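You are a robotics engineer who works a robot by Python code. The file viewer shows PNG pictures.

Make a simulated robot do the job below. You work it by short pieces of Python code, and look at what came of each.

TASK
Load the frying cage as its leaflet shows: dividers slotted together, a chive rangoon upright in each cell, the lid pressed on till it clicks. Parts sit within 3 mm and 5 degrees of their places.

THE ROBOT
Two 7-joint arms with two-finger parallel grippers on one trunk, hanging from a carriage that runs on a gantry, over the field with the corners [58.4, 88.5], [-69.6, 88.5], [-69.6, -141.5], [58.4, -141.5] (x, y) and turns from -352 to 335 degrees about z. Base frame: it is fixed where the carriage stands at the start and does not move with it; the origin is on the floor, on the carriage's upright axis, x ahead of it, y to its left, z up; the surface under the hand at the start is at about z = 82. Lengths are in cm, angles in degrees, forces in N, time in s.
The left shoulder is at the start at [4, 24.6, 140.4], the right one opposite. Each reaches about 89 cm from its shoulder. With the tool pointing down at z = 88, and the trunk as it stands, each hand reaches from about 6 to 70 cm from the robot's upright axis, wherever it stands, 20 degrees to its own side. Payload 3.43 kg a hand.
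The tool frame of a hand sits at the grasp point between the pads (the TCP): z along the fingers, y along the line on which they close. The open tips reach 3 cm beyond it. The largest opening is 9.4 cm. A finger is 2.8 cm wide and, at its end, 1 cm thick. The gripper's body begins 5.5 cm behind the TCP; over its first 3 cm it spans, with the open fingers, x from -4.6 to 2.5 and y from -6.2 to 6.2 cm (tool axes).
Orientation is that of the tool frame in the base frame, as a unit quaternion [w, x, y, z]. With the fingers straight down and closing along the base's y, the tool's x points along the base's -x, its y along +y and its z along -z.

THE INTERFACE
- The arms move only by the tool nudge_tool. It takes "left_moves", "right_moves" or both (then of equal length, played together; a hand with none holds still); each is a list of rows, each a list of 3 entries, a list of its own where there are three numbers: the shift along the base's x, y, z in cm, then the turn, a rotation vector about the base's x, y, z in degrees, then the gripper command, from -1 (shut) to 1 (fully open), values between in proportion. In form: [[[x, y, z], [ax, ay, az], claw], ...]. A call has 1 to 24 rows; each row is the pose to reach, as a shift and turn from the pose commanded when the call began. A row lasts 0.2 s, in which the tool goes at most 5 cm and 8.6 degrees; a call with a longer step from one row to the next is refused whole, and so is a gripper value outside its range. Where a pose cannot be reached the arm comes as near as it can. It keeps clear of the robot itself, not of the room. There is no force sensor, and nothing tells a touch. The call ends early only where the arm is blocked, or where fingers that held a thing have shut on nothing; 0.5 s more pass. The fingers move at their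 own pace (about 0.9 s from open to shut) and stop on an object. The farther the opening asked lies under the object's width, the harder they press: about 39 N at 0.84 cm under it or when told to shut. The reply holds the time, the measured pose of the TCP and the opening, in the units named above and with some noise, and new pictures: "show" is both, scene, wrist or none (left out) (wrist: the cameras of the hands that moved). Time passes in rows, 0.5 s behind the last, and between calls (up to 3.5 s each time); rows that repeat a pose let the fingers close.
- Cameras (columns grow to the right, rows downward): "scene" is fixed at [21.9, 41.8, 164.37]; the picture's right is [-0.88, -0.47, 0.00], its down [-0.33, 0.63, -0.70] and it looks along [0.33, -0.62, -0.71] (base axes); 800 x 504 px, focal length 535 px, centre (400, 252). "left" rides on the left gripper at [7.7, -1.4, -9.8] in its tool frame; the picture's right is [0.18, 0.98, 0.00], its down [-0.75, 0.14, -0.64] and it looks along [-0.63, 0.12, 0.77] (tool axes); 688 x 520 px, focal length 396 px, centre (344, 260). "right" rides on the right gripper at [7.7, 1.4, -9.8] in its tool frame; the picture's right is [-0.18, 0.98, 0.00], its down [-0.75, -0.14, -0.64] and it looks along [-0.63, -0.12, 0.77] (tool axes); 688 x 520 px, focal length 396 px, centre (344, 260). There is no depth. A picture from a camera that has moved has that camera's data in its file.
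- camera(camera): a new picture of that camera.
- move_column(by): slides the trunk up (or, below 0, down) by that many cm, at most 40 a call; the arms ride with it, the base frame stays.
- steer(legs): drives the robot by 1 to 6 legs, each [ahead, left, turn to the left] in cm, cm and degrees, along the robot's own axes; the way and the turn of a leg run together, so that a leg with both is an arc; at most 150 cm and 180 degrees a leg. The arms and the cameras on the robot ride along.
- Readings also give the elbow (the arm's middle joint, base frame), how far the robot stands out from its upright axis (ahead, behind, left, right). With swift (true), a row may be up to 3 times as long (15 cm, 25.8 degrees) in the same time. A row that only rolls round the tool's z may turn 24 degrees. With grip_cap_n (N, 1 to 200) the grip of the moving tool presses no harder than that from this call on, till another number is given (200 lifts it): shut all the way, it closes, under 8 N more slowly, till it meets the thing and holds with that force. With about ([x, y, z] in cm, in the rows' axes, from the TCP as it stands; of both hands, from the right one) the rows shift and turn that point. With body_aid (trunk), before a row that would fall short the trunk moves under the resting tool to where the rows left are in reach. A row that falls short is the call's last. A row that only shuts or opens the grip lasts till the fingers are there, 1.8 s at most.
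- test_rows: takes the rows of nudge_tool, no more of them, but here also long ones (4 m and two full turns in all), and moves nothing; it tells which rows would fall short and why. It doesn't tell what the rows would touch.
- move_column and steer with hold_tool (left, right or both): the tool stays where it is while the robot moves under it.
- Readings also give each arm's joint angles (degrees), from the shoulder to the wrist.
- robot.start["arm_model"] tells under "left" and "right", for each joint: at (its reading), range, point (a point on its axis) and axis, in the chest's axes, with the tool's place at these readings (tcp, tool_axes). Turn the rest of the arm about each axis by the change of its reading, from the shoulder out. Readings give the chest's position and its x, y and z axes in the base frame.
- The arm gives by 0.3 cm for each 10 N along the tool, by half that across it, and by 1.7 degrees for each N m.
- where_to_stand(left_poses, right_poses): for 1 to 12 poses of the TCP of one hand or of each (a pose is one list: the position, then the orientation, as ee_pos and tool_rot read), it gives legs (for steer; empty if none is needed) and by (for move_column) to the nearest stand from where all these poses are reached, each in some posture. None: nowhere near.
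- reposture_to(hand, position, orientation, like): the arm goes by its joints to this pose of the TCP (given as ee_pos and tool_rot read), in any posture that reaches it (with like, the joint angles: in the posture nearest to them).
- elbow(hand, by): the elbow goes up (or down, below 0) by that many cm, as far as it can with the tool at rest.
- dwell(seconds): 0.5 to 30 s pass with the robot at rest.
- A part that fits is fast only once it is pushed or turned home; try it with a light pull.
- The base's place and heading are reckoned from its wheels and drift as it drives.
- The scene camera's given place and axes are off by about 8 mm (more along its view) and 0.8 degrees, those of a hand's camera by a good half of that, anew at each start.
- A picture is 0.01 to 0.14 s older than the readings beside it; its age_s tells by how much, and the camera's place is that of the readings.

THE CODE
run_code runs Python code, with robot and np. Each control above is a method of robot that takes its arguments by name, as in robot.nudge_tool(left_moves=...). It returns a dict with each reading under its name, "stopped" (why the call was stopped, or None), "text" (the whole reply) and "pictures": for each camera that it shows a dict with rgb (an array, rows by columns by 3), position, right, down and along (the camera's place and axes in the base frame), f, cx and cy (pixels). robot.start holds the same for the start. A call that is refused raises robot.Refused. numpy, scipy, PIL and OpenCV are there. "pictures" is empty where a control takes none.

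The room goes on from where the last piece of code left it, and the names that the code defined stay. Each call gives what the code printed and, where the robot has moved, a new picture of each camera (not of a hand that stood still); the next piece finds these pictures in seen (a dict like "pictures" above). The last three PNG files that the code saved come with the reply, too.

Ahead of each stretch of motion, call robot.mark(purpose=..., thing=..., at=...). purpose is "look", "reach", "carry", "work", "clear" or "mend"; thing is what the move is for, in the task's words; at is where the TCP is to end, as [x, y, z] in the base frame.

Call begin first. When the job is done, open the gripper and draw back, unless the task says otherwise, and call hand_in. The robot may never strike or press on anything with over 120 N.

Request:
begin()

```text
The code runs in /workdir/runs/start0.
time: 0.0
left_ee_pos: [53.16, -5.7, 109.17]
left_tool_rot: [0.0, 0.0, 1.0, 0.001]
left_grip_width: 9.4
left_joint angles: [36.2, -16.6, -32.4, 75.4, 16.6, -115.2, 20.2]
left_elbow: [24.99, 13.12, 115.91]
right_ee_pos: [34.17, -44.34, 115.4]
right_tool_rot: [0.0, 0.0, 1.0, 0.0]
right_grip_width: 9.39
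right_joint angles: [-13.6, 108.3, 4.5, 124.4, -72.0, 9.3, 128.8]
right_elbow: [9.67, -56.72, 150.15]
trunk travel left (down, up): [-63.7, 14.4]
robot x, y, heading: [-0.16, 0.0, 0.0]
stands out: [58.1, 9.4, 31.7, 64.8]
chest position: [0.03, -0.08, 140.36]
chest axes: [[1.0, 0.0, 0.0], [0.0, 1.0, 0.0], [0.0, 0.0, 1.0]]
at 0 s; pictures: scene, right, left
```

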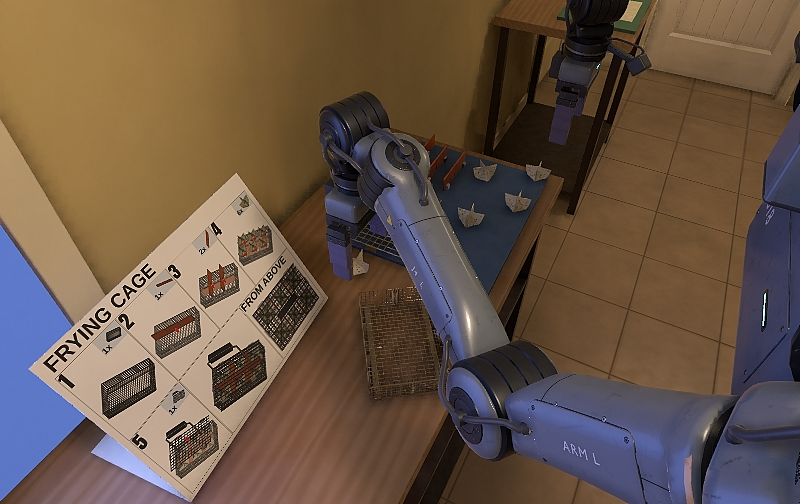

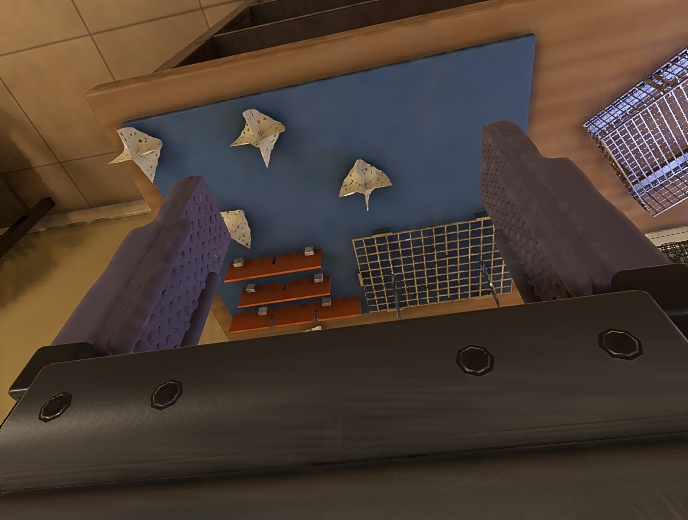

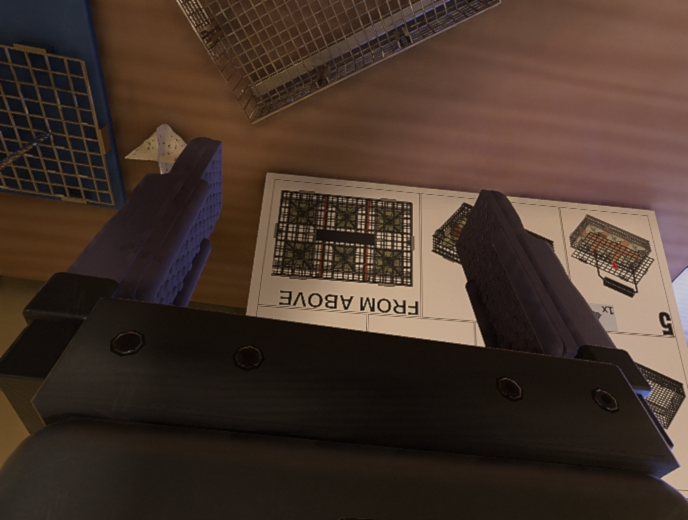

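```python
import cv2, os
from PIL import Image
print(robot.start.keys())
print(robot.start['arm_model'])
P=robot.start['pictures']
for k,v in P.items():
    print(k,{a:(b if a!='rgb' else b.shape) for a,b in v.items()})
def crop(p,box,s,name):
    rgb=p['rgb'] if isinstance(p,dict) else p
    im=Image.fromarray(np.asarray(rgb).astype(np.uint8)).crop(box)
    im=im.resize((int(im.width*s),int(im.height*s)),Image.LANCZOS); im.save(name)
crop(P['scene'],(20,160,340,504),4,'a.png')
crop(P['scene'],(320,110,580,420),4,'b.png')
crop(P['left'],(250,160,688,440),3,'c.png')
```

```text
dict_keys(['stopped', 'text', 'time', 'left_ee_pos', 'left_tool_rot', 'left_grip_width', 'left_joint angles', 'left_elbow', 'right_ee_pos', 'right_tool_rot', 'right_grip_width', 'right_joint angles', 'right_elbow', 'trunk travel left (down, up)', 'robot x, y, heading', 'stands out', 'chest position', 'chest axes', 'pictures', 'arm_model'])
{'left': {'at': [36.24, -16.6, -32.35, 75.4, 16.62, -115.17, 20.24], 'range': [[-66.0, 170.0], [-23.0, 147.0], [-147.0, 147.0], [2.0, 144.0], [-84.0, 84.0], [-115.0, 115.0], [-172.0, 172.0]], 'point': [[4.0, 17.32, 0.0], [4.0, 24.62, 0.0], [9.76, 21.71, -7.85], [25.04, 13.34, -24.24], [46.52, -3.21, -15.53], [53.16, -5.65, -12.2], [53.16, -5.66, -17.7]], 'axis': [[0.0, -1.0, 0.0], [0.8066, 0.0, 0.5911], [-0.5665, 0.2857, 0.773], [-0.5743, -0.8096, -0.1217], [-0.3992, 0.1472, 0.905], [-0.3458, -0.9383, 0.0], [-0.0002, 0.0001, 1.0]], 'slides': [False, False, False, False, False, False, False], 'tcp': [53.16, -5.66, -31.2], 'tool_axes': [[-1.0, -0.0001, -0.0002], [-0.0001, 1.0, -0.0001], [0.0002, -0.0001, -1.0]]}, 'right': {'at': [-13.56, 108.32, 4.53, 124.43, -71.98, 9.26, 128.83], 'range': [[-66.0, 170.0], [-23.0, 147.0], [-147.0, 147.0], [2.0, 144.0], [-84.0, 84.0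], [-115.0, 115.0], [-172.0, 172.0]], 'point': [[4.0, -17.32, 0.0], [4.0, -24.62, 0.0], [4.75, -34.27, 3.11], [9.58, -56.7, 9.85], [33.37, -43.34, 1.71], [34.16, -44.32, -6.0], [34.16, -44.32, -11.5]], 'axis': [[0.0, -1.0, 0.0], [-0.9721, 0.0, 0.2344], [0.0737, -0.9493, 0.3055], [0.1451, 0.3133, 0.9385], [0.6187, -0.769, 0.161], [0.7791, 0.6269, 0.0], [0.0001, -0.0001, -1.0]], 'slides': [False, False, False, False, False, False, False], 'tcp': [34.16, -44.32, -25.0], 'tool_axes': [[-1.0, 0.0002, -0.0001], [0.0002, 1.0, -0.0001], [0.0001, -0.0001, -1.0]]}}
scene {'position': array([ 21.9 ,  41.8 , 164.37]), 'right': array([-0.8837, -0.4681,  0.    ]), 'down': array([-0.3342,  0.6309, -0.7002]), 'along': array([ 0.3277, -0.6187, -0.714 ]), 'f': 534.7, 'cx': 400.0, 'cy': 252.0, 'age_s': 0.126, 'rgb': (504, 800, 3)}
right {'position': array([ 26.54, -42.96, 125.1 ]), 'right': array([1.853e-01, 9.827e-01, 2.000e-04]), 'down': array([ 0.7534, -0.1423,  0.642 ]), 'along': array([ 0.6308, -0.1188, -0.7668]), 'f': 395.9, 'cx': 344.0, 'cy': 260.0, 'age_s': 0.1, 'rgb': (520, 688, 3)}
left {'position': array([ 45.61,  -7.1 , 118.89]), 'right': array([-1.832e-01,  9.831e-01, -4.000e-04]), 'down': array([0.753 , 0.1406, 0.6427]), 'along': array([ 0.6319,  0.1174, -0.7661]), 'f': 395.9, 'cx': 344.0, 'cy': 260.0, 'age_s': 0.114, 'rgb': (520, 688, 3)}
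at 0 s; pictures: a.png, b.png, c.png
```

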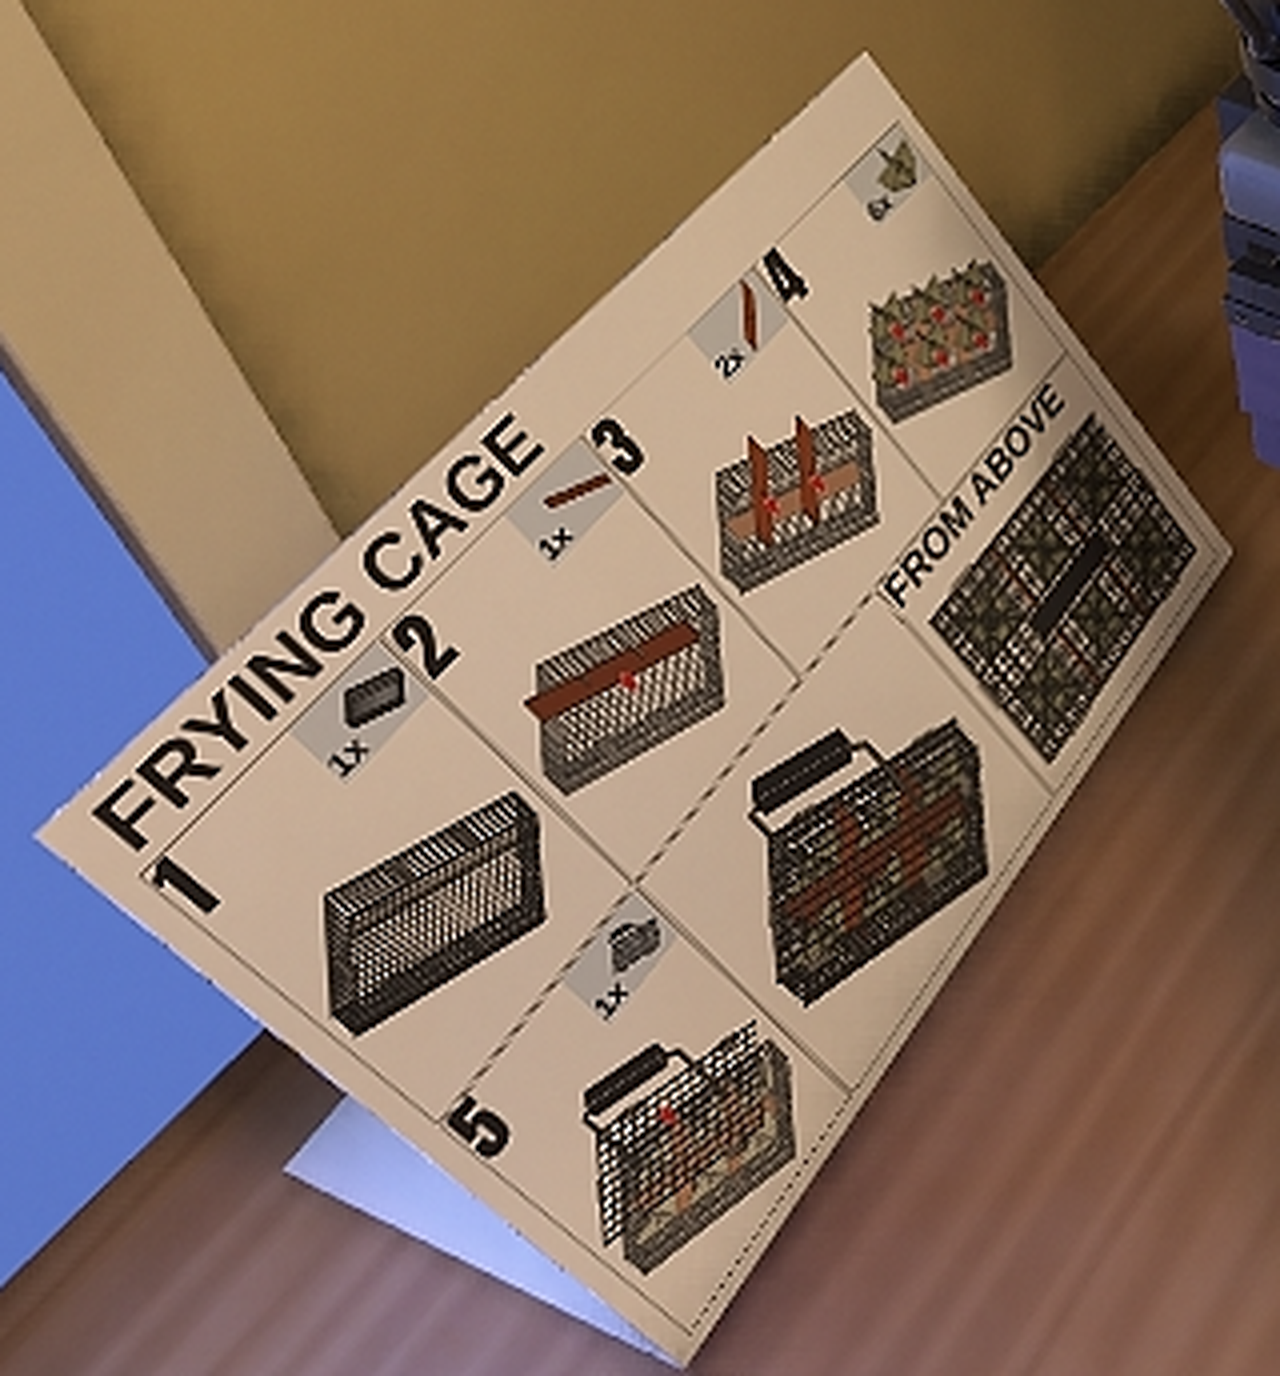

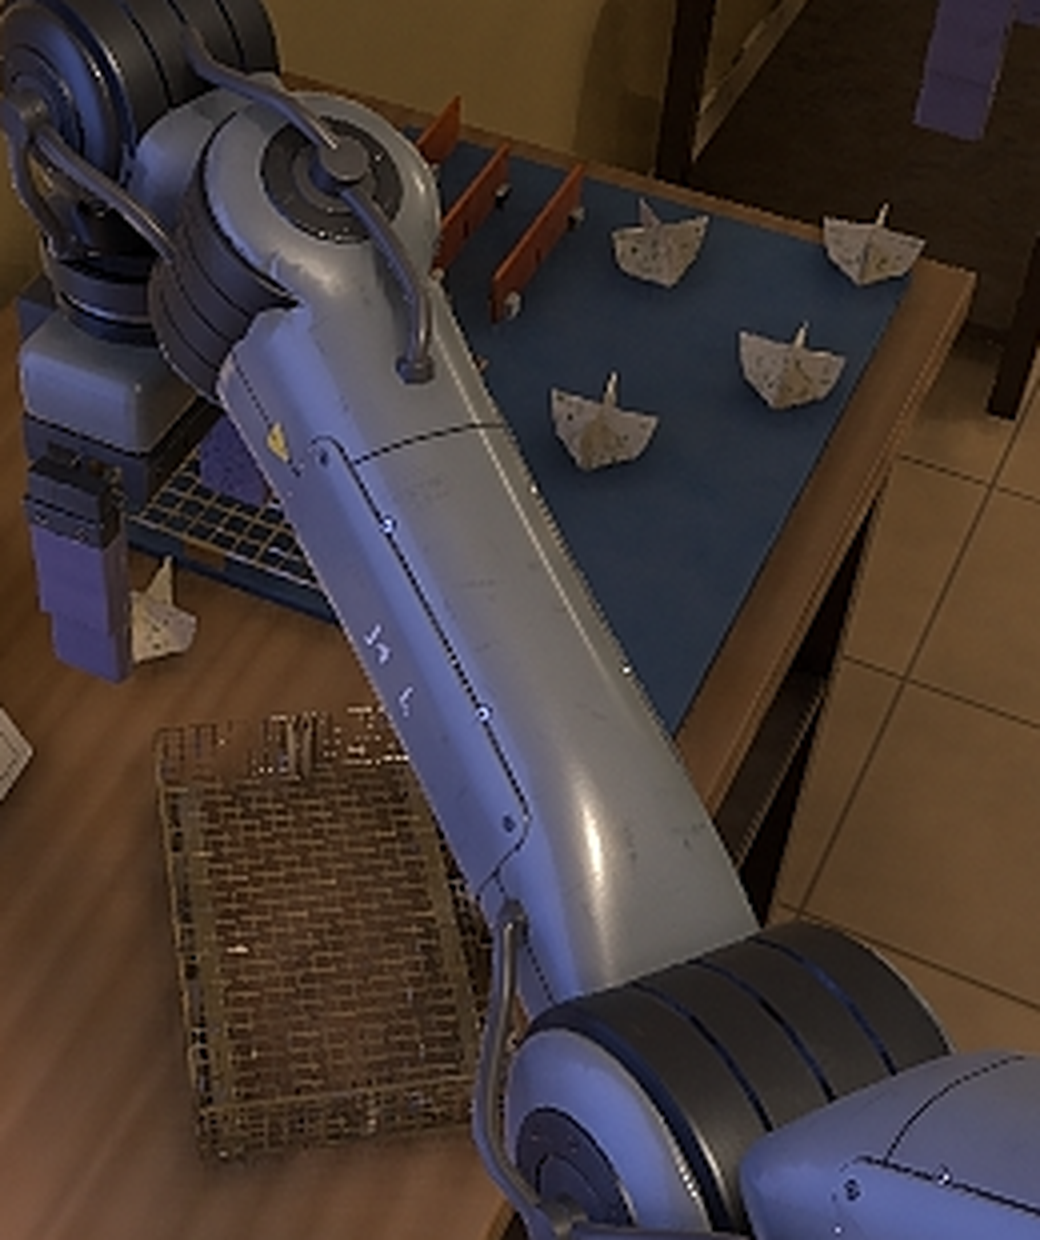

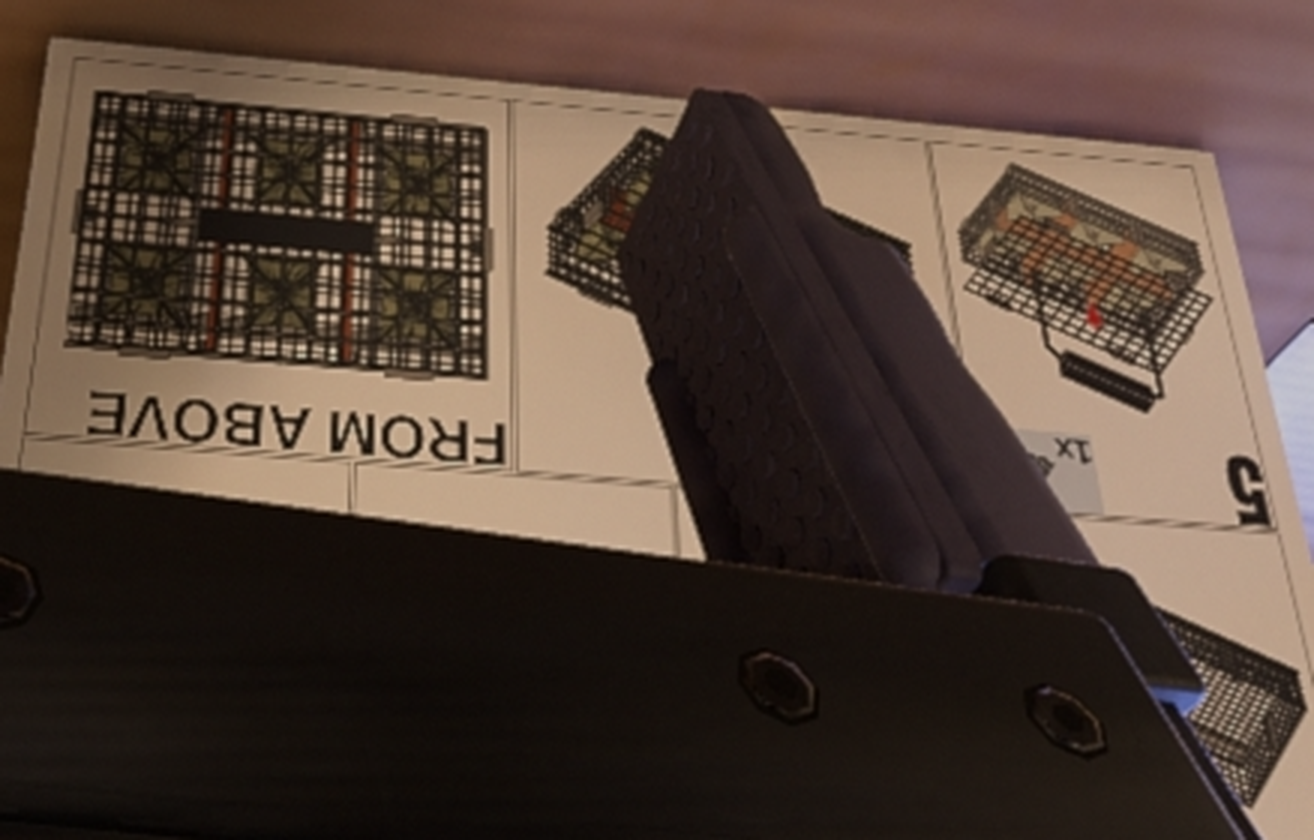

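```python
def ray(p,u,v):
    d=np.array(p['along'])+np.array(p['right'])*(u-p['cx'])/p['f']+np.array(p['down'])*(v-p['cy'])/p['f']
    return np.array(p['position']),d/np.linalg.norm(d)
def hit(p,u,v,z):
    o,d=ray(p,u,v); return o+d*(z-o[2])/d[2]
def proj(p,X):
    X=np.asarray(X,float)-np.array(p['position'])
    z=X@np.array(p['along'])
    return np.stack([p['cx']+p['f']*(X@np.array(p['right']))/z,p['cy']+p['f']*(X@np.array(p['down']))/z],-1)
def tri(obs):
    A=np.zeros((3,3));b=np.zeros(3)
    for p,u,v in obs:
        o,d=ray(p,u,v);M=np.eye(3)-np.outer(d,d);A+=M;b+=M@o
    X=np.linalg.solve(A,b)
    return X,[np.round(proj(p,X)-[u,v],1) for p,u,v in obs]
np.set_printoptions(precision=2,suppress=True)
crop(P['right'],(200,200,540,360),4,'a.png')
crop(P['right'],(90,80,420,270),4,'b.png')
crop(P['left'],(0,0,520,230),2.8,'c.png')
for n,uv in dict(r1=(471,217),r2=(517,203),r3=(537,173),r4=(484,174),r5=(360,266)).items():
    print(n,hit(P['scene'],*uv,84))
for uv in [(364,178),(260,128),(138,148),(232,225),(315,330),(225,266),(321,252),(230,317),(360,300),(353,240),(490,217),(370,312)]:
    print(uv,hit(P['right'],*uv,84))
```

```text
r1 [ 49.83 -45.06  84.  ]
r2 [ 42.3  -54.54  84.  ]
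r3 [ 41.73 -67.7   84.  ]
r4 [ 53.11 -61.22  84.  ]
r5 [ 64.16 -20.44  84.  ]
(364, 178) [ 48.65 -44.77  84.  ]
(260, 128) [ 40.8  -54.69  84.  ]
(138, 148) [ 40.46 -68.52  84.  ]
(232, 225) [ 52.08 -62.13  84.  ]
(315, 330) [ 73.75 -56.55  84.  ]
(225, 266) [ 58.38 -65.56  84.  ]
(321, 252) [ 58.42 -52.08  84.  ]
(230, 317) [ 68.34 -68.69  84.  ]
(360, 300) [ 68.37 -48.43  84.  ]
(353, 240) [ 57.24 -47.55  84.  ]
(490, 217) [ 56.87 -30.23  84.  ]
(370, 312) [ 71.22 -47.35  84.  ]
at 0 s; pictures: a.png, b.png, c.png
```

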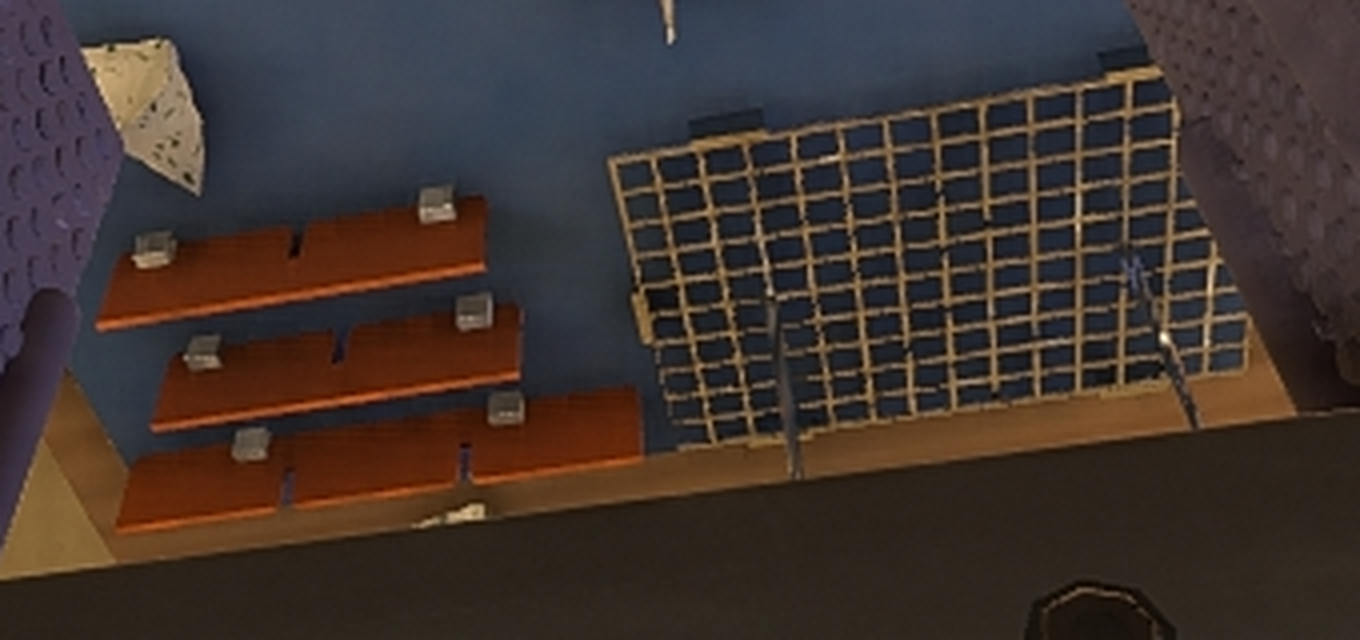

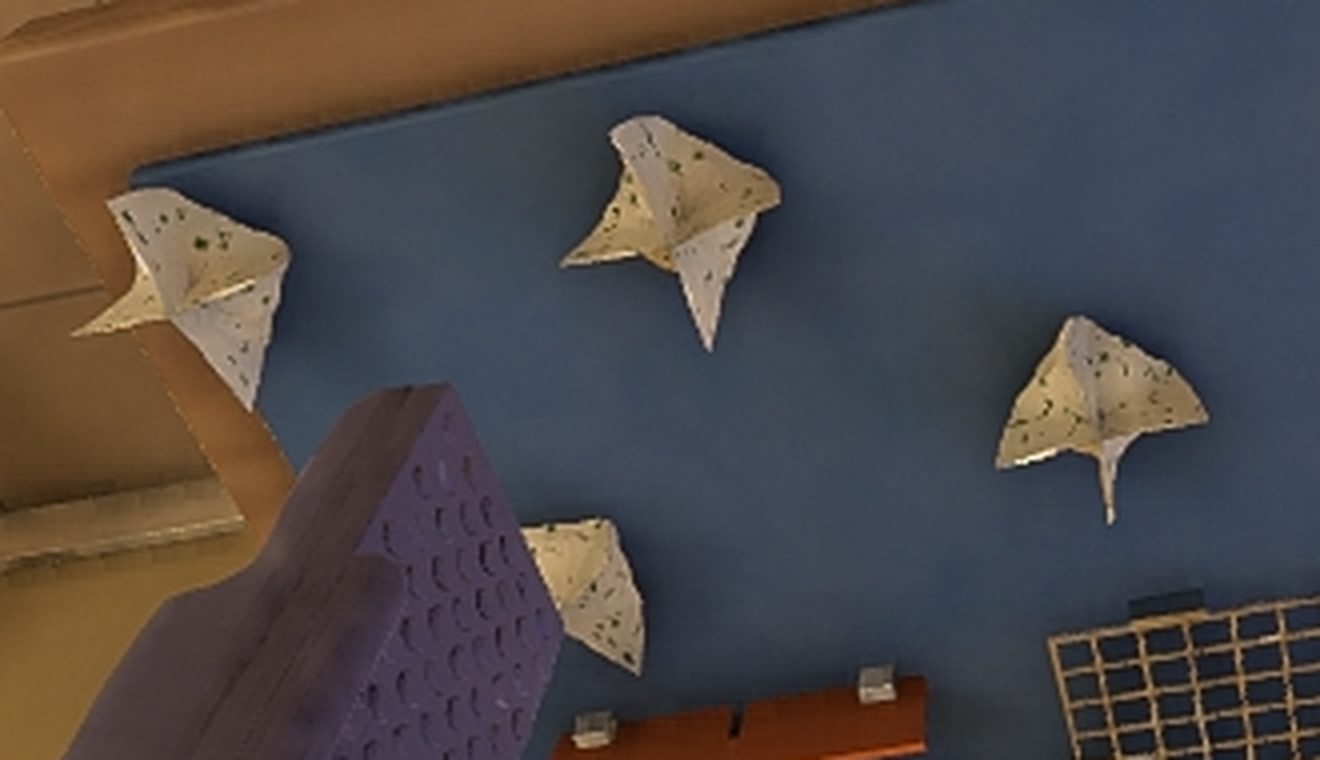

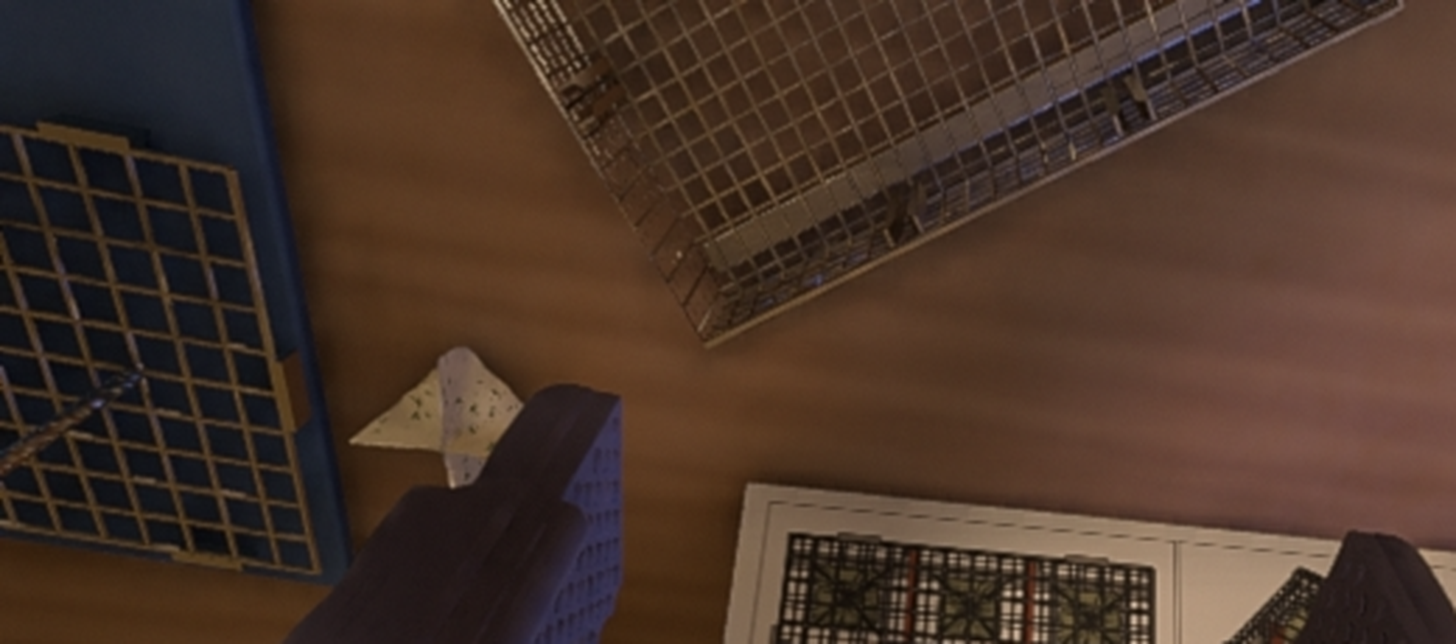

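```python
def snap(cam,n=4):
    acc=None;ps=[]
    for i in range(n):
        r=robot.camera(camera=cam);p=r['pictures'][cam];ps.append(p)
        a=np.asarray(p['rgb']).astype(float);acc=a if acc is None else acc+a
    q=dict(ps[-1]);q['rgb']=(acc/n).round().astype(np.uint8)
    for k in ['position','right','down','along']:
        q[k]=np.mean([p[k] for p in ps],0)
    q['std']=np.std([p['position'] for p in ps],0)
    q['r']={k:v for k,v in r.items() if k!='pictures'}
    return q
S0=snap('scene');L0=snap('left');R0=snap('right')
print(R0['r'],R0['std'],R0['position'],L0['position'])
src=np.float32([[20+35/4,160+833/4],[20+866/4,160+52/4],[20+1232/4,160+553/4],[20+687/4,160+1368/4]])
dst=np.float32([[0,0],[1400,0],[1400,990],[0,990]])
H=cv2.getPerspectiveTransform(src,dst)
Image.fromarray(cv2.warpPerspective(S0['rgb'],H,(1400,990),flags=cv2.INTER_CUBIC)).save('a.png')
crop(R0,(560,30,688,240),6,'b.png')
crop(L0,(160,0,520,140),4,'c.png')
print(tri([(S0,359.5,293),(L0,252.5,123.5),(R0,652,216)]))
for z in [86,87,88]:
  print(z,hit(L0,252.5,123.5,z),hit(L0,500.5,3,z),hit(R0,652,216,z),hit(R0,583,125,z),hit(S0,359.5,293,z),hit(S0,370.5,388,z))
for uv in [(328,298),(191,502)]: print(hit(S0,*uv,82))
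```

```text
{'stopped': None, 'text': 'taken', 'taken': ''} [0. 0. 0.] [ 26.54 -42.96 125.1 ] [ 45.61  -7.1  118.89]
(array([ 59.06, -12.3 ,  86.39]), [array([0.8, 1.5]), array([ 0.1, -2.2]), array([-0.6,  4. ])])
86 [ 59.42 -12.37  86.  ] [47.57  4.43 86.  ] [ 58.79 -12.09  86.  ] [ 45.81 -22.21  86.  ] [ 59.57 -12.8   86.  ] [47.5   3.81 86.  ]
87 [ 59.   -12.21  87.  ] [47.51  4.08 87.  ] [ 57.97 -12.88  87.  ] [ 45.32 -22.74  87.  ] [ 59.09 -12.11  87.  ] [47.18  4.3  87.  ]
88 [ 58.58 -12.05  88.  ] [47.45  3.73 88.  ] [ 57.14 -13.67  88.  ] [ 44.82 -23.27  88.  ] [ 58.61 -11.41  88.  ] [46.85  4.78 88.  ]
[ 66.36 -11.54  82.  ]
[62.78 30.67 82.  ]
at 0 s; pictures: a.png, b.png, c.png
```

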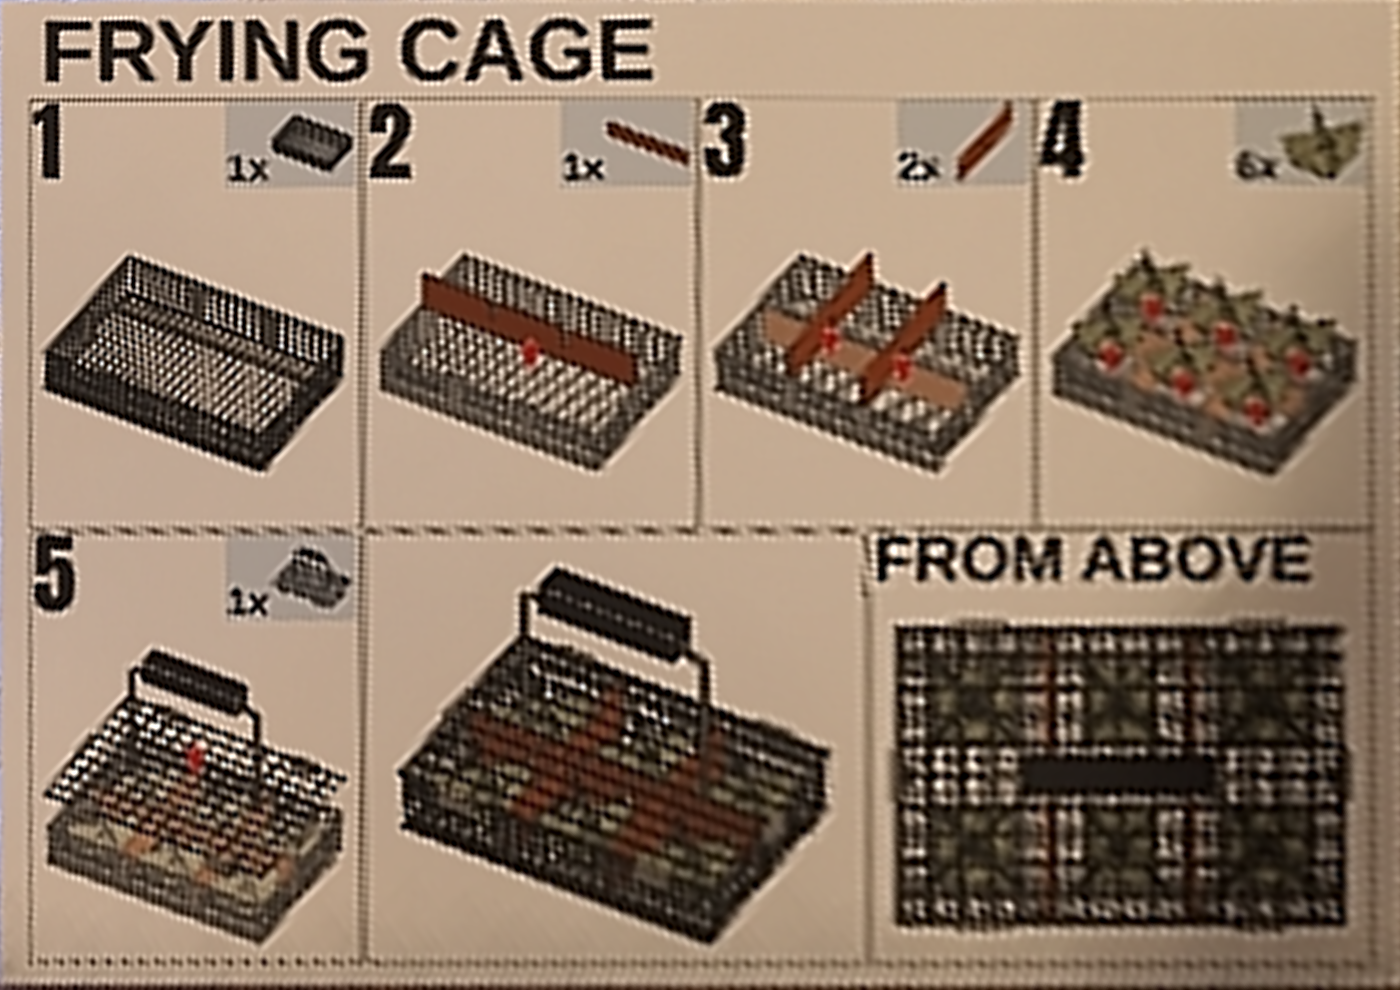

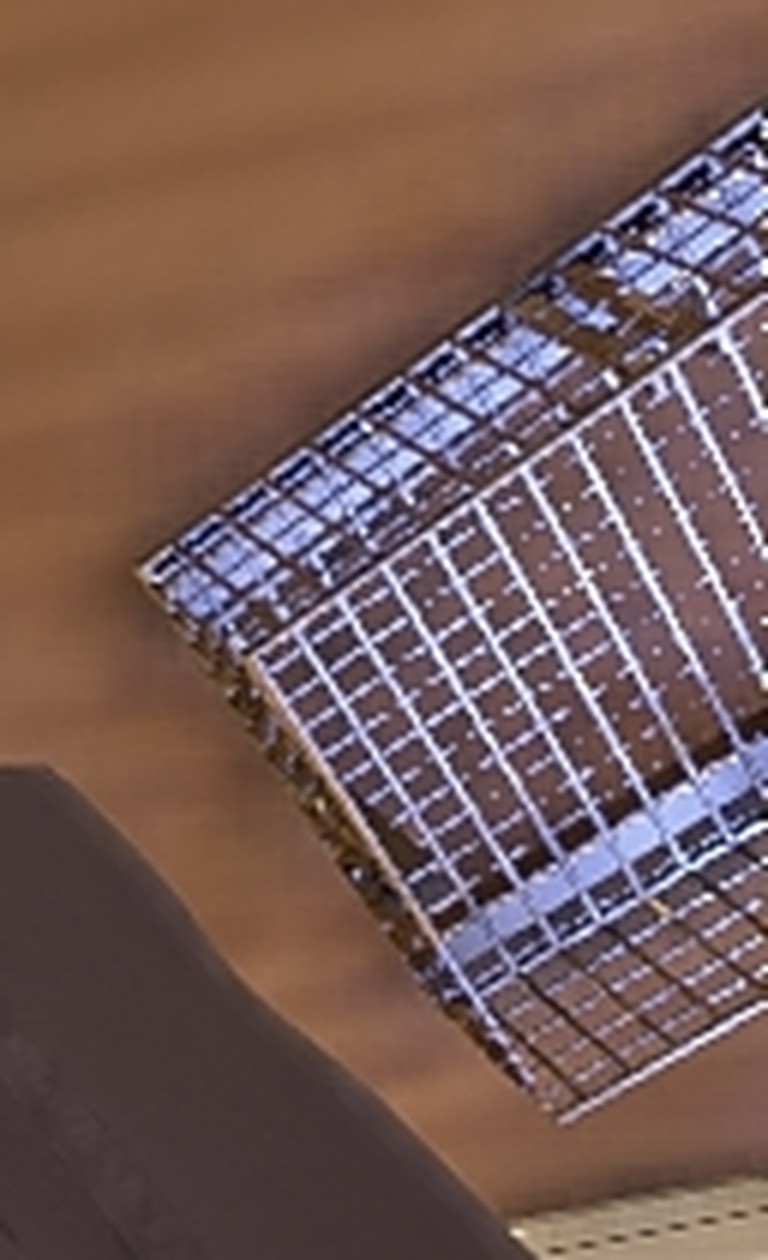

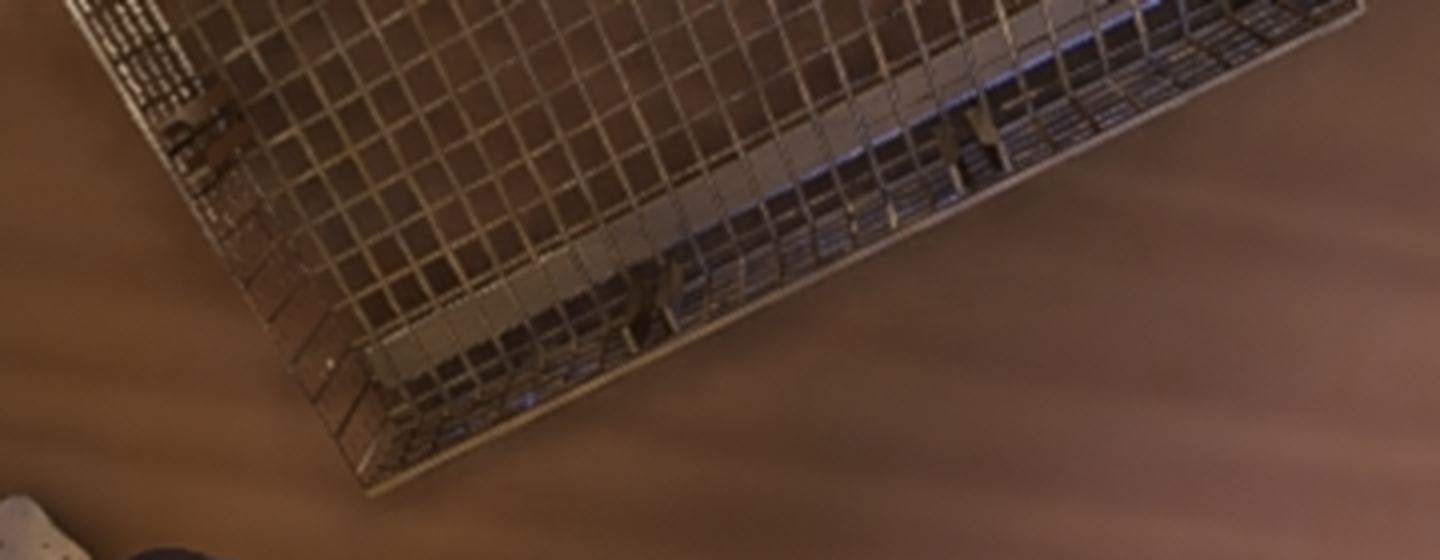

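```python
from scipy.spatial.transform import Rotation as Rot
from scipy.optimize import least_squares
AM=robot.start['arm_model']
def fk(hand,q):
    m=AM[hand];R=np.eye(3);t=np.zeros(3);pts=[]
    for i in range(7):
        a=np.array(m['axis'][i]);a=a/np.linalg.norm(a);p=np.array(m['point'][i])
        pts.append(R@p+t)
        Ri=Rot.from_rotvec(a*np.radians(q[i]-m['at'][i])).as_matrix()
        t=R@(p-Ri@p)+t;R=R@Ri
    return R@np.array(m['tcp'])+t,R@np.array(m['tool_axes']).T,pts
D0=np.diag([-1.,1,-1])
def Rz(a): return Rot.from_euler('z',a,degrees=True).as_matrix()
def Ryaw(a): return Rz(a)@D0
def quat(R):
    x,y,z,w=Rot.from_matrix(R).as_quat();return [float(w),float(x),float(y),float(z)]
def q2R(q): return Rot.from_quat([q[1],q[2],q[3],q[0]]).as_matrix()
def ik(hand,pos,R,chest,q0,head=0,wm=0.0):
    rg=np.array(AM[hand]['range']);pos=Rz(-head)@(np.array(pos)-chest);R=Rz(-head)@R
    def f(q):
        p,Rq,_=fk(hand,q)
        mar=np.minimum(q-rg[:,0],rg[:,1]-q)
        return np.r_[p-pos,Rot.from_matrix(Rq@R.T).as_rotvec()*30,0.002*(q-q0),0.02*np.maximum(0,25-mar)]
    r=least_squares(f,np.clip(q0,rg[:,0]+.5,rg[:,1]-.5),bounds=(rg[:,0],rg[:,1]))
    q=r.x
    return q,np.linalg.norm(r.fun[:6]),np.minimum(q-rg[:,0],rg[:,1]-q).min()
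qR=np.array(AM['right']['at'])
for chest in [(14,-14,132),(16,-8,135)]:
  print(chest)
  for pos,ys in [((66,-58,87),(90,-90)),((66,-58,100),(90,-90)),((47.7,-8,87),(125,35,-55,-145)),((47.7,-8,100),(125,35,-55,-145)),((41,-68,87),(0,)),((72,-56,87),(0,)),((63,-37,90),(90,-90))]:
    for y in ys:
        q=qR.copy()
        for s in np.linspace(0.25,1,4):
            q,e,m=ik('right',np.array(pos)*s+(1-s)*(np.array(chest)+[34,-44,-25]),Ryaw(y*s),np.array(chest),q)
        print(pos,y,np.round(q),round(e,2),round(m),np.round(fk('right',q)[2][3]+chest))
```

```text
(14, -14, 132)
(66, -58, 87) 90 [-66. 147.   5.  89. -16.  19.  55.] 4.28 0 [ 45. -57. 141.]
(66, -58, 87) -90 [-66. 105.  36.  91. -47.  10. 172.] 19.66 0 [ 29. -71. 134.]
(66, -58, 100) 90 [-59. 136.  24.  88. -47.  23.  40.] 0.03 7 [ 41. -61. 143.]
(66, -58, 100) -90 [-66. 130.  43.  63. -78.  35. 172.] 14.35 0 [ 40. -63. 140.]
(47.7, -8, 87) 125 [-66. 147.  44. 133. -34.  -6.  53.] 22.51 0 [ 46. -55. 142.]
(47.7, -8, 87) 35 [-66. 147.  44. 133. -34.  -6. 143.] 22.51 0 [ 46. -55. 142.]
(47.7, -8, 87) -55 [-66. 147.   6. 144.  20. -35. 172.] 31.8 0 [ 45. -57. 141.]
(47.7, -8, 87) -145 [  19.    0.  -68.   95.   58. -112.  156.] 0.03 3 [ 30. -36. 100.]
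(47.7, -8, 100) 125 [-66. 147.  61. 134. -48.   3.  63.] 16.64 0 [ 46. -55. 143.]
(47.7, -8, 100) 35 [-66. 147.  61. 134. -48.   3. 153.] 16.64 0 [ 46. -55. 143.]
(47.7, -8, 100) -55 [-66. 147.  11. 144.  22. -37. 172.] 30.28 0 [ 45. -57. 141.]
(47.7, -8, 100) -145 [  15.   -1.  -56.  111.   31. -115.  172.] 5.76 0 [ 29. -36. 100.]
(41, -68, 87) 0 [-18.  98. -27. 107. -45.  -5. 105.] 0.0 37 [ 22. -72. 134.]
(72, -56, 87) 0 [-66. 147.  10.  86. -20.  20. 144.] 7.53 0 [ 45. -57. 141.]
(63, -37, 90) 90 [-66. 147.  30. 107. -35.   6.  67.] 5.85 0 [ 46. -56. 141.]
(63, -37, 90) -90 [-66.  92.  17. 132.  -9. -33. 172.] 27.01 0 [ 21. -72. 130.]
(16, -8, 135)
(66, -58, 87) 90 [-66. 143.  -1.  89. -12.  18.  50.] 6.14 0 [ 46. -53. 143.]
(66, -58, 87) -90 [-66. 102.  32.  90. -44.   8. 172.] 17.41 0 [ 29. -65. 136.]
(66, -58, 100) 90 [-60. 133.  17.  84. -41.  24.  35.] 0.03 6 [ 42. -57. 144.]
(66, -58, 100) -90 [-66. 118.  43.  71. -70.  25. 172.] 12.31 0 [ 37. -62. 140.]
(47.7, -8, 87) 125 [-66. 147.  36. 134. -31.  -9.  49.] 20.1 0 [ 48. -50. 145.]
(47.7, -8, 87) 35 [-66. 147.  36. 134. -31.  -9. 139.] 20.09 0 [ 48. -50. 145.]
(47.7, -8, 87) -55 [-66. 134.   5. 144.   9. -32. 172.] 28.44 0 [ 43. -57. 142.]
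(47.7, -8, 87) -145 [  11.    8.  -64.  102.   56. -107.  154.] 0.03 8 [ 28. -35. 102.]
(47.7, -8, 100) 125 [-66. 147.  55. 136. -47.  -2.  61.] 13.31 0 [ 48. -49. 145.]
(47.7, -8, 100) 35 [-66. 147.  55. 136. -47.  -2. 151.] 13.31 0 [ 48. -49. 145.]
(47.7, -8, 100) -55 [-66. 138.   8. 144.  13. -33. 172.] 26.35 0 [ 44. -55. 142.]
(47.7, -8, 100) -145 [   8.    8.  -53.  120.   28. -115.  172.] 4.2 0 [ 27. -35. 102.]
(41, -68, 87) 0 [-17.  96. -34.  97. -39.   0.  96.] 0.0 45 [ 23. -67. 136.]
(72, -56, 87) 0 [-66. 147.   1.  85. -12.  20. 145.] 8.84 0 [ 47. -51. 144.]
(63, -37, 90) 90 [-66. 147.  20. 106. -28.   5.  64.] 4.83 0 [ 48. -50. 144.]
(63, -37, 90) -90 [   8.   -0.    8.   98.   -5. -106.   87.] 0.02 9 [ 28. -33. 102.]
at 0 s; pictures: none, as the robot has not moved
```

```python
_AX={h:np.array(AM[h]['axis'])/np.linalg.norm(AM[h]['axis'],axis=1)[:,None] for h in AM}
_PT={h:np.array(AM[h]['point']) for h in AM}
def skew(a): return np.array([[0,-a[2],a[1]],[a[2],0,-a[0]],[-a[1],a[0],0]])
_K={h:[skew(a) for a in _AX[h]] for h in AM}
def fkj(hand,q):
    m=AM[hand];R=np.eye(3);t=np.zeros(3);pts=[];ax=[]
    for i in range(7):
        p=_PT[hand][i];pts.append(R@p+t);ax.append(R@_AX[hand][i])
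        th=np.radians(q[i]-m['at'][i]);K=_K[hand][i]
        Ri=np.eye(3)+np.sin(th)*K+(1-np.cos(th))*K@K
        t=R@(p-Ri@p)+t;R=R@Ri
    p=R@np.array(m['tcp'])+t;ax=np.array(ax);pts=np.array(pts)
    J=np.vstack([np.cross(ax,p-pts).T,ax.T*30])*np.pi/180
    return p,R@np.array(m['tool_axes']).T,pts,J
def ik(hand,pos,R,chest,q0,head=0,wq=0.002):
    rg=np.array(AM[hand]['range']);pos=Rz(-head)@(np.array(pos,float)-chest);R=Rz(-head)@R
    def f(q):
        p,Rq,_,_=fkj(hand,q)
        mar=np.minimum(q-rg[:,0],rg[:,1]-q)
        return np.r_[p-pos,Rot.from_matrix(Rq@R.T).as_rotvec()*30,wq*(q-q0),0.02*np.maximum(0,30-mar)]
    def jac(q):
        J=fkj(hand,q)[3];lo=q-rg[:,0];hi=rg[:,1]-q
        return np.vstack([J,wq*np.eye(7),np.diag(np.where(lo<30,-.02,np.where(hi<30,.02,0)))])
    r=least_squares(f,np.clip(q0,rg[:,0]+.5,rg[:,1]-.5),jac=jac,bounds=(rg[:,0],rg[:,1]),max_nfev=60)
    q=r.x
    return q,np.linalg.norm(r.fun[:6]),np.minimum(q-rg[:,0],rg[:,1]-q).min()
rng=np.random.default_rng(0)
def ikbest(hand,pos,R,chest,head=0,n=10):
    rg=np.array(AM[hand]['range']);res=[]
    for i in range(n):
        q,e,m=ik(hand,pos,R,np.array(chest,float),rng.uniform(rg[:,0],rg[:,1]),head,0.0003);res.append((m-20*e,q,e,m))
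    res.sort(key=lambda a:-a[0]);return res[0][1:]
import time;t0=time.time()
for chest in [(12,-14,140),(16,-5,140)]:
  print(chest)
  for pos,ys in [((66,-58,87),(90,-90)),((66,-58,100),(90,-90)),((47.7,-8,87),(125,35,-55)),((47.7,-8,100),(125,35,-55)),((41,-68,87),(0,)),((72,-56,87),(45,)),((63,-37,90),(90,-90))]:
    for y in ys:
        q,e,m=ikbest('right',pos,Ryaw(y),chest)
        print(pos,y,np.round(q),round(e,2),round(m),np.round(fk('right',q)[2][3]+chest))
print(time.time()-t0)
```

```text
(12, -14, 140)
(66, -58, 87) 90 [ 28.  17.  17.  52. -49. -81. -65.] 0.0 34 [ 34. -50. 113.]
(66, -58, 87) -90 [ 29.  19.  14.  50. -54. -79. 121.] 0.0 30 [ 34. -51. 114.]
(66, -58, 100) 90 [  92.   49. -121.   71.  -62.   10.   25.] 0.01 22 [ 40. -62. 139.]
(66, -58, 100) -90 [ 94.  -5. 124.  72.  58.  13. -70.] 0.01 18 [ 50. -38. 140.]
(47.7, -8, 87) 125 [  71.   -5. -118.   78.  -61.  -13.   49.] 0.02 18 [ 47. -33. 128.]
(47.7, -8, 87) 35 [  71.   -5. -118.   78.  -61.  -13.  139.] 0.02 18 [ 47. -33. 128.]
(47.7, -8, 87) -55 [  6.  -5. -46.  85.   9. -94.  92.] 0.01 18 [ 22. -33. 107.]
(47.7, -8, 100) 125 [  94.   -5. -119.   97.  -60.    0.   67.] 0.01 18 [ 50. -33. 141.]
(47.7, -8, 100) 35 [  91.   -4. -116.   97.  -64.   -2.  155.] 0.02 17 [ 50. -34. 139.]
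(47.7, -8, 100) -55 [  94.   -5. -119.   97.  -60.    0. -113.] 0.01 18 [ 50. -33. 141.]
(41, -68, 87) 0 [  67.   81. -117.   94.  -41.   -6.  101.] 0.0 30 [ 23. -72. 136.]
(72, -56, 87) 45 [ 38.  13.  12.  39. -15. -79. -48.] 0.0 36 [ 39. -47. 116.]
(63, -37, 90) 90 [  79.   30. -118.   77.  -56.   -2.   49.] 0.0 28 [ 46. -53. 133.]
(63, -37, 90) -90 [  79.   30. -118.   77.  -56.   -2. -131.] 0.0 28 [ 46. -53. 133.]
(16, -5, 140)
(66, -58, 87) 90 [ 25.  22.  27.  51. -47. -81. -77.] 0.0 34 [ 36. -44. 113.]
(66, -58, 87) -90 [ 31.  11.  28.  52.  45. -82.  16.] 0.0 33 [ 39. -37. 113.]
(66, -58, 100) 90 [ 93.   6. 123.  71.  59.  13. 101.] 0.0 24 [ 53. -36. 140.]
(66, -58, 100) -90 [ 93.   6. 123.  71.  59.  13. -79.] 0.0 24 [ 53. -36. 140.]
(47.7, -8, 87) 125 [  72.    9. -121.   97.  -59.  -22.   52.] 0.0 25 [ 52. -32. 128.]
(47.7, -8, 87) 35 [ -5.   5. -41. 102.   9. -95.  -3.] 0.01 20 [ 20. -31. 106.]
(47.7, -8, 87) -55 [  72.    9. -121.   97.  -59.  -22. -128.] 0.0 25 [ 52. -32. 128.]
(47.7, -8, 100) 125 [  96.    7. -122.  116.  -59.   -8.   70.] 0.0 25 [ 54. -31. 142.]
(47.7, -8, 100) 35 [  93.    9. -120.  116.  -62.   -9.  159.] 0.03 13 [ 54. -32. 140.]
(47.7, -8, 100) -55 [  -2.    3.  -39.  119.    1. -115.   92.] 0.39 0 [ 21. -29. 106.]
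(41, -68, 87) 0 [ 38.  86. -90.  83. -39.   2.  88.] 0.0 45 [ 23. -63. 136.]
(72, -56, 87) 45 [ 35.  16.  22.  43.  -1. -80. -71.] 0.0 35 [ 41. -40. 115.]
(63, -37, 90) 90 [  79.   45. -117.   86.  -54.   -6.   41.] 0.0 30 [ 45. -52. 133.]
(63, -37, 90) -90 [  79.   45. -117.   86.  -54.   -6. -139.] 0.0 30 [ 45. -52. 133.]
5.572149276733398
at 0 s; pictures: none, as the robot has not moved
```

```python
tg=[((66,-58,87),90),((66,-58,100),90),((47.7,-8,87),125),((45.7,-5,87),35),((45.7,-5,97),35),((41,-4,87),125),((41,-68,87),90),((41,-55,97),90),((72,-56,87),90),((63,-37,90),90),((64,-20,87),90)]
for chest,head in [((8,-10,140.4),25),((6,-8,140.4),30),((4,-8,140.4),35),((8,-4,140.4),25),((4,-12,140.4),40)]:
    print(chest,head)
    for pos,y in tg:
        q,e,m=ik('right',pos,Ryaw(y),np.array(chest),np.array([70,40,-110,85,-50,0,50.]),head)
        print('  ',pos,y,np.round(q),round(e,2),round(m),np.round(Rz(head)@fk('right',q)[2][3]+chest))
```

```text
(8, -10, 140.4) 25
   (66, -58, 87) 90 [  64.   73. -117.   61.  -40.   16.   22.] 0.0 30 [ 45. -55. 134.]
   (66, -58, 100) 90 [  90.   87. -117.   76.  -63.    6.   15.] 0.01 21 [ 40. -59. 139.]
   (47.7, -8, 87) 125 [  72.   29. -118.   99.  -56.  -21.   57.] 0.0 28 [ 54. -31. 129.]
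   (45.7, -5, 87) 35 [  68.   25. -113.   97.  -60.  -23.  149.] 0.02 23 [ 53. -29. 127.]
   (45.7, -5, 97) 35 [  86.   26. -118.  112.  -64.  -14.  164.] 0.04 8 [ 56. -28. 137.]
   (41, -4, 87) 125 [  71.   19. -119.  101.  -58.  -24.   70.] 0.0 26 [ 53. -25. 128.]
   (41, -68, 87) 90 [  36.   98. -117.   89.   -9.    7.   20.] 0.0 30 [ 34. -62. 141.]
   (41, -55, 97) 90 [  65.  117. -115.  121.  -43.  -12.   21.] 0.01 23 [ 24. -64. 145.]
   (72, -56, 87) 90 [  64.   61. -117.   42.  -43.   24.   21.] 0.0 30 [ 49. -49. 131.]
   (63, -37, 90) 90 [  73.   69. -113.   91.  -51.   -6.   46.] 0.0 33 [ 47. -53. 135.]
   (64, -20, 87) 90 [  71.   45. -111.   81.  -54.   -8.   61.] 0.0 30 [ 53. -40. 131.]
(6, -8, 140.4) 30
   (66, -58, 87) 90 [  59.   76. -117.   55.  -35.   22.   23.] 0.0 30 [ 45. -51. 133.]
   (66, -58, 100) 90 [ 56.  92. -87.  70. -61.  11.  11.] 0.01 23 [ 40. -56. 139.]
   (47.7, -8, 87) 125 [  71.   39. -117.  102.  -54.  -22.   54.] 0.0 30 [ 54. -31. 130.]
   (45.7, -5, 87) 35 [  67.   35. -112.  101.  -58.  -25.  148.] 0.01 24 [ 53. -29. 128.]
   (45.7, -5, 97) 35 [  85.   36. -118.  116.  -63.  -16.  161.] 0.03 11 [ 56. -28. 137.]
   (41, -4, 87) 125 [  70.   29. -118.  105.  -56.  -26.   67.] 0.0 28 [ 54. -25. 128.]
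   (41, -68, 87) 90 [  24.   96. -118.   83.    3.   13.   28.] 0.0 29 [ 37. -58. 141.]
   (41, -55, 97) 90 [  47.  118. -110.  117.  -29.   -5.   22.] 0.0 27 [ 28. -60. 149.]
   (72, -56, 87) 90 [  58.   63. -117.   34.  -39.   32.   21.] 0.0 30 [ 49. -45. 129.]
   (63, -37, 90) 90 [  71.   76. -113.   89.  -48.   -4.   42.] 0.0 34 [ 46. -50. 136.]
   (64, -20, 87) 90 [  70.   53. -112.   82.  -51.   -7.   59.] 0.0 33 [ 53. -39. 132.]
(4, -8, 140.4) 35
   (66, -58, 87) 90 [  53.   78. -117.   52.  -30.   27.   26.] 0.0 30 [ 46. -49. 133.]
   (66, -58, 100) 90 [ 50.  96. -87.  68. -56.  16.  13.] 0.0 28 [ 41. -54. 141.]
   (47.7, -8, 87) 125 [  70.   46. -116.  103.  -52.  -22.   53.] 0.0 31 [ 54. -31. 130.]
   (45.7, -5, 87) 35 [  66.   42. -110.  102.  -57.  -25.  146.] 0.01 26 [ 53. -29. 128.]
   (45.7, -5, 97) 35 [  85.   44. -118.  117.  -63.  -17.  160.] 0.03 12 [ 55. -29. 137.]
   (41, -4, 87) 125 [  69.   36. -118.  107.  -55.  -27.   66.] 0.0 29 [ 53. -25. 129.]
   (41, -68, 87) 90 [  13.   93. -118.   79.   15.   14.   37.] 0.0 29 [ 40. -54. 139.]
   (41, -55, 97) 90 [  37.  119. -111.  115.  -19.   -1.   25.] 0.0 28 [ 32. -57. 151.]
   (72, -56, 87) 90 [  52.   65. -118.   30.  -33.   38.   26.] 0.01 28 [ 48. -43. 129.]
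   (63, -37, 90) 90 [  69.   81. -113.   88.  -46.   -2.   42.] 0.0 34 [ 46. -49. 136.]
   (64, -20, 87) 90 [  69.   59. -112.   82.  -50.   -5.   58.] 0.0 34 [ 52. -38. 132.]
(8, -4, 140.4) 25
   (66, -58, 87) 90 [  59.   71. -117.   49.  -37.   25.   18.] 0.0 30 [ 45. -48. 132.]
   (66, -58, 100) 90 [  88.   87. -117.   65.  -62.   12.    6.] 0.01 22 [ 40. -53. 139.]
   (47.7, -8, 87) 125 [  70.   40. -117.  105.  -54.  -25.   51.] 0.0 30 [ 54. -31. 129.]
   (45.7, -5, 87) 35 [  68.   35. -115.  104.  -57.  -26.  146.] 0.01 26 [ 54. -29. 128.]
   (45.7, -5, 97) 35 [  85.   36. -119.  119.  -63.  -18.  160.] 0.03 12 [ 56. -29. 136.]
   (41, -4, 87) 125 [  69.   30. -119.  109.  -57.  -30.   65.] 0.0 27 [ 54. -26. 128.]
   (41, -68, 87) 90 [  29.   95. -117.   77.   -1.   17.   22.] 0.0 30 [ 35. -56. 140.]
   (41, -55, 97) 90 [  52.  117. -110.  113.  -34.   -3.   16.] 0.0 30 [ 25. -58. 147.]
   (72, -56, 87) 90 [  58.   56. -122.   25.  -37.   38.   19.] 0.05 23 [ 49. -42. 128.]
   (63, -37, 90) 90 [  72.   75. -114.   88.  -49.   -3.   38.] 0.0 33 [ 45. -49. 136.]
   (64, -20, 87) 90 [  71.   53. -112.   84.  -51.   -8.   56.] 0.0 33 [ 52. -38. 132.]
(4, -12, 140.4) 40
   (66, -58, 87) 90 [  51.   85. -117.   62.  -26.   22.   32.] 0.0 30 [ 47. -52. 136.]
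   (66, -58, 100) 90 [  62.  102. -100.   77.  -54.   14.   18.] 0.0 30 [ 41. -57. 142.]
   (47.7, -8, 87) 125 [  70.   46. -115.  103.  -53.  -22.   58.] 0.0 31 [ 55. -30. 130.]
   (45.7, -5, 87) 35 [  63.   42. -106.  101.  -59.  -26.  149.] 0.02 23 [ 54. -29. 127.]
   (45.7, -5, 97) 35 [  85.   44. -117.  116.  -63.  -16.  164.] 0.04 8 [ 57. -28. 137.]
   (41, -4, 87) 125 [  70.   35. -118.  105.  -55.  -26.   71.] 0.0 29 [ 55. -24. 129.]
   (41, -68, 87) 90 [   6.   93. -118.   85.   22.    8.   42.] 0.0 29 [ 44. -55. 139.]
   (41, -55, 97) 90 [  31.  119. -113.  120.  -10.   -5.   30.] 0.01 24 [ 36. -57. 152.]
   (72, -56, 87) 90 [  53.   75. -117.   46.  -31.   30.   31.] 0.0 30 [ 50. -47. 132.]
   (63, -37, 90) 90 [  68.   85. -113.   92.  -45.   -4.   47.] 0.0 34 [ 48. -51. 137.]
   (64, -20, 87) 90 [  69.   61. -111.   85.  -49.   -7.   63.] 0.0 35 [ 54. -39. 132.]
at 0 s; pictures: none, as the robot has not moved
```

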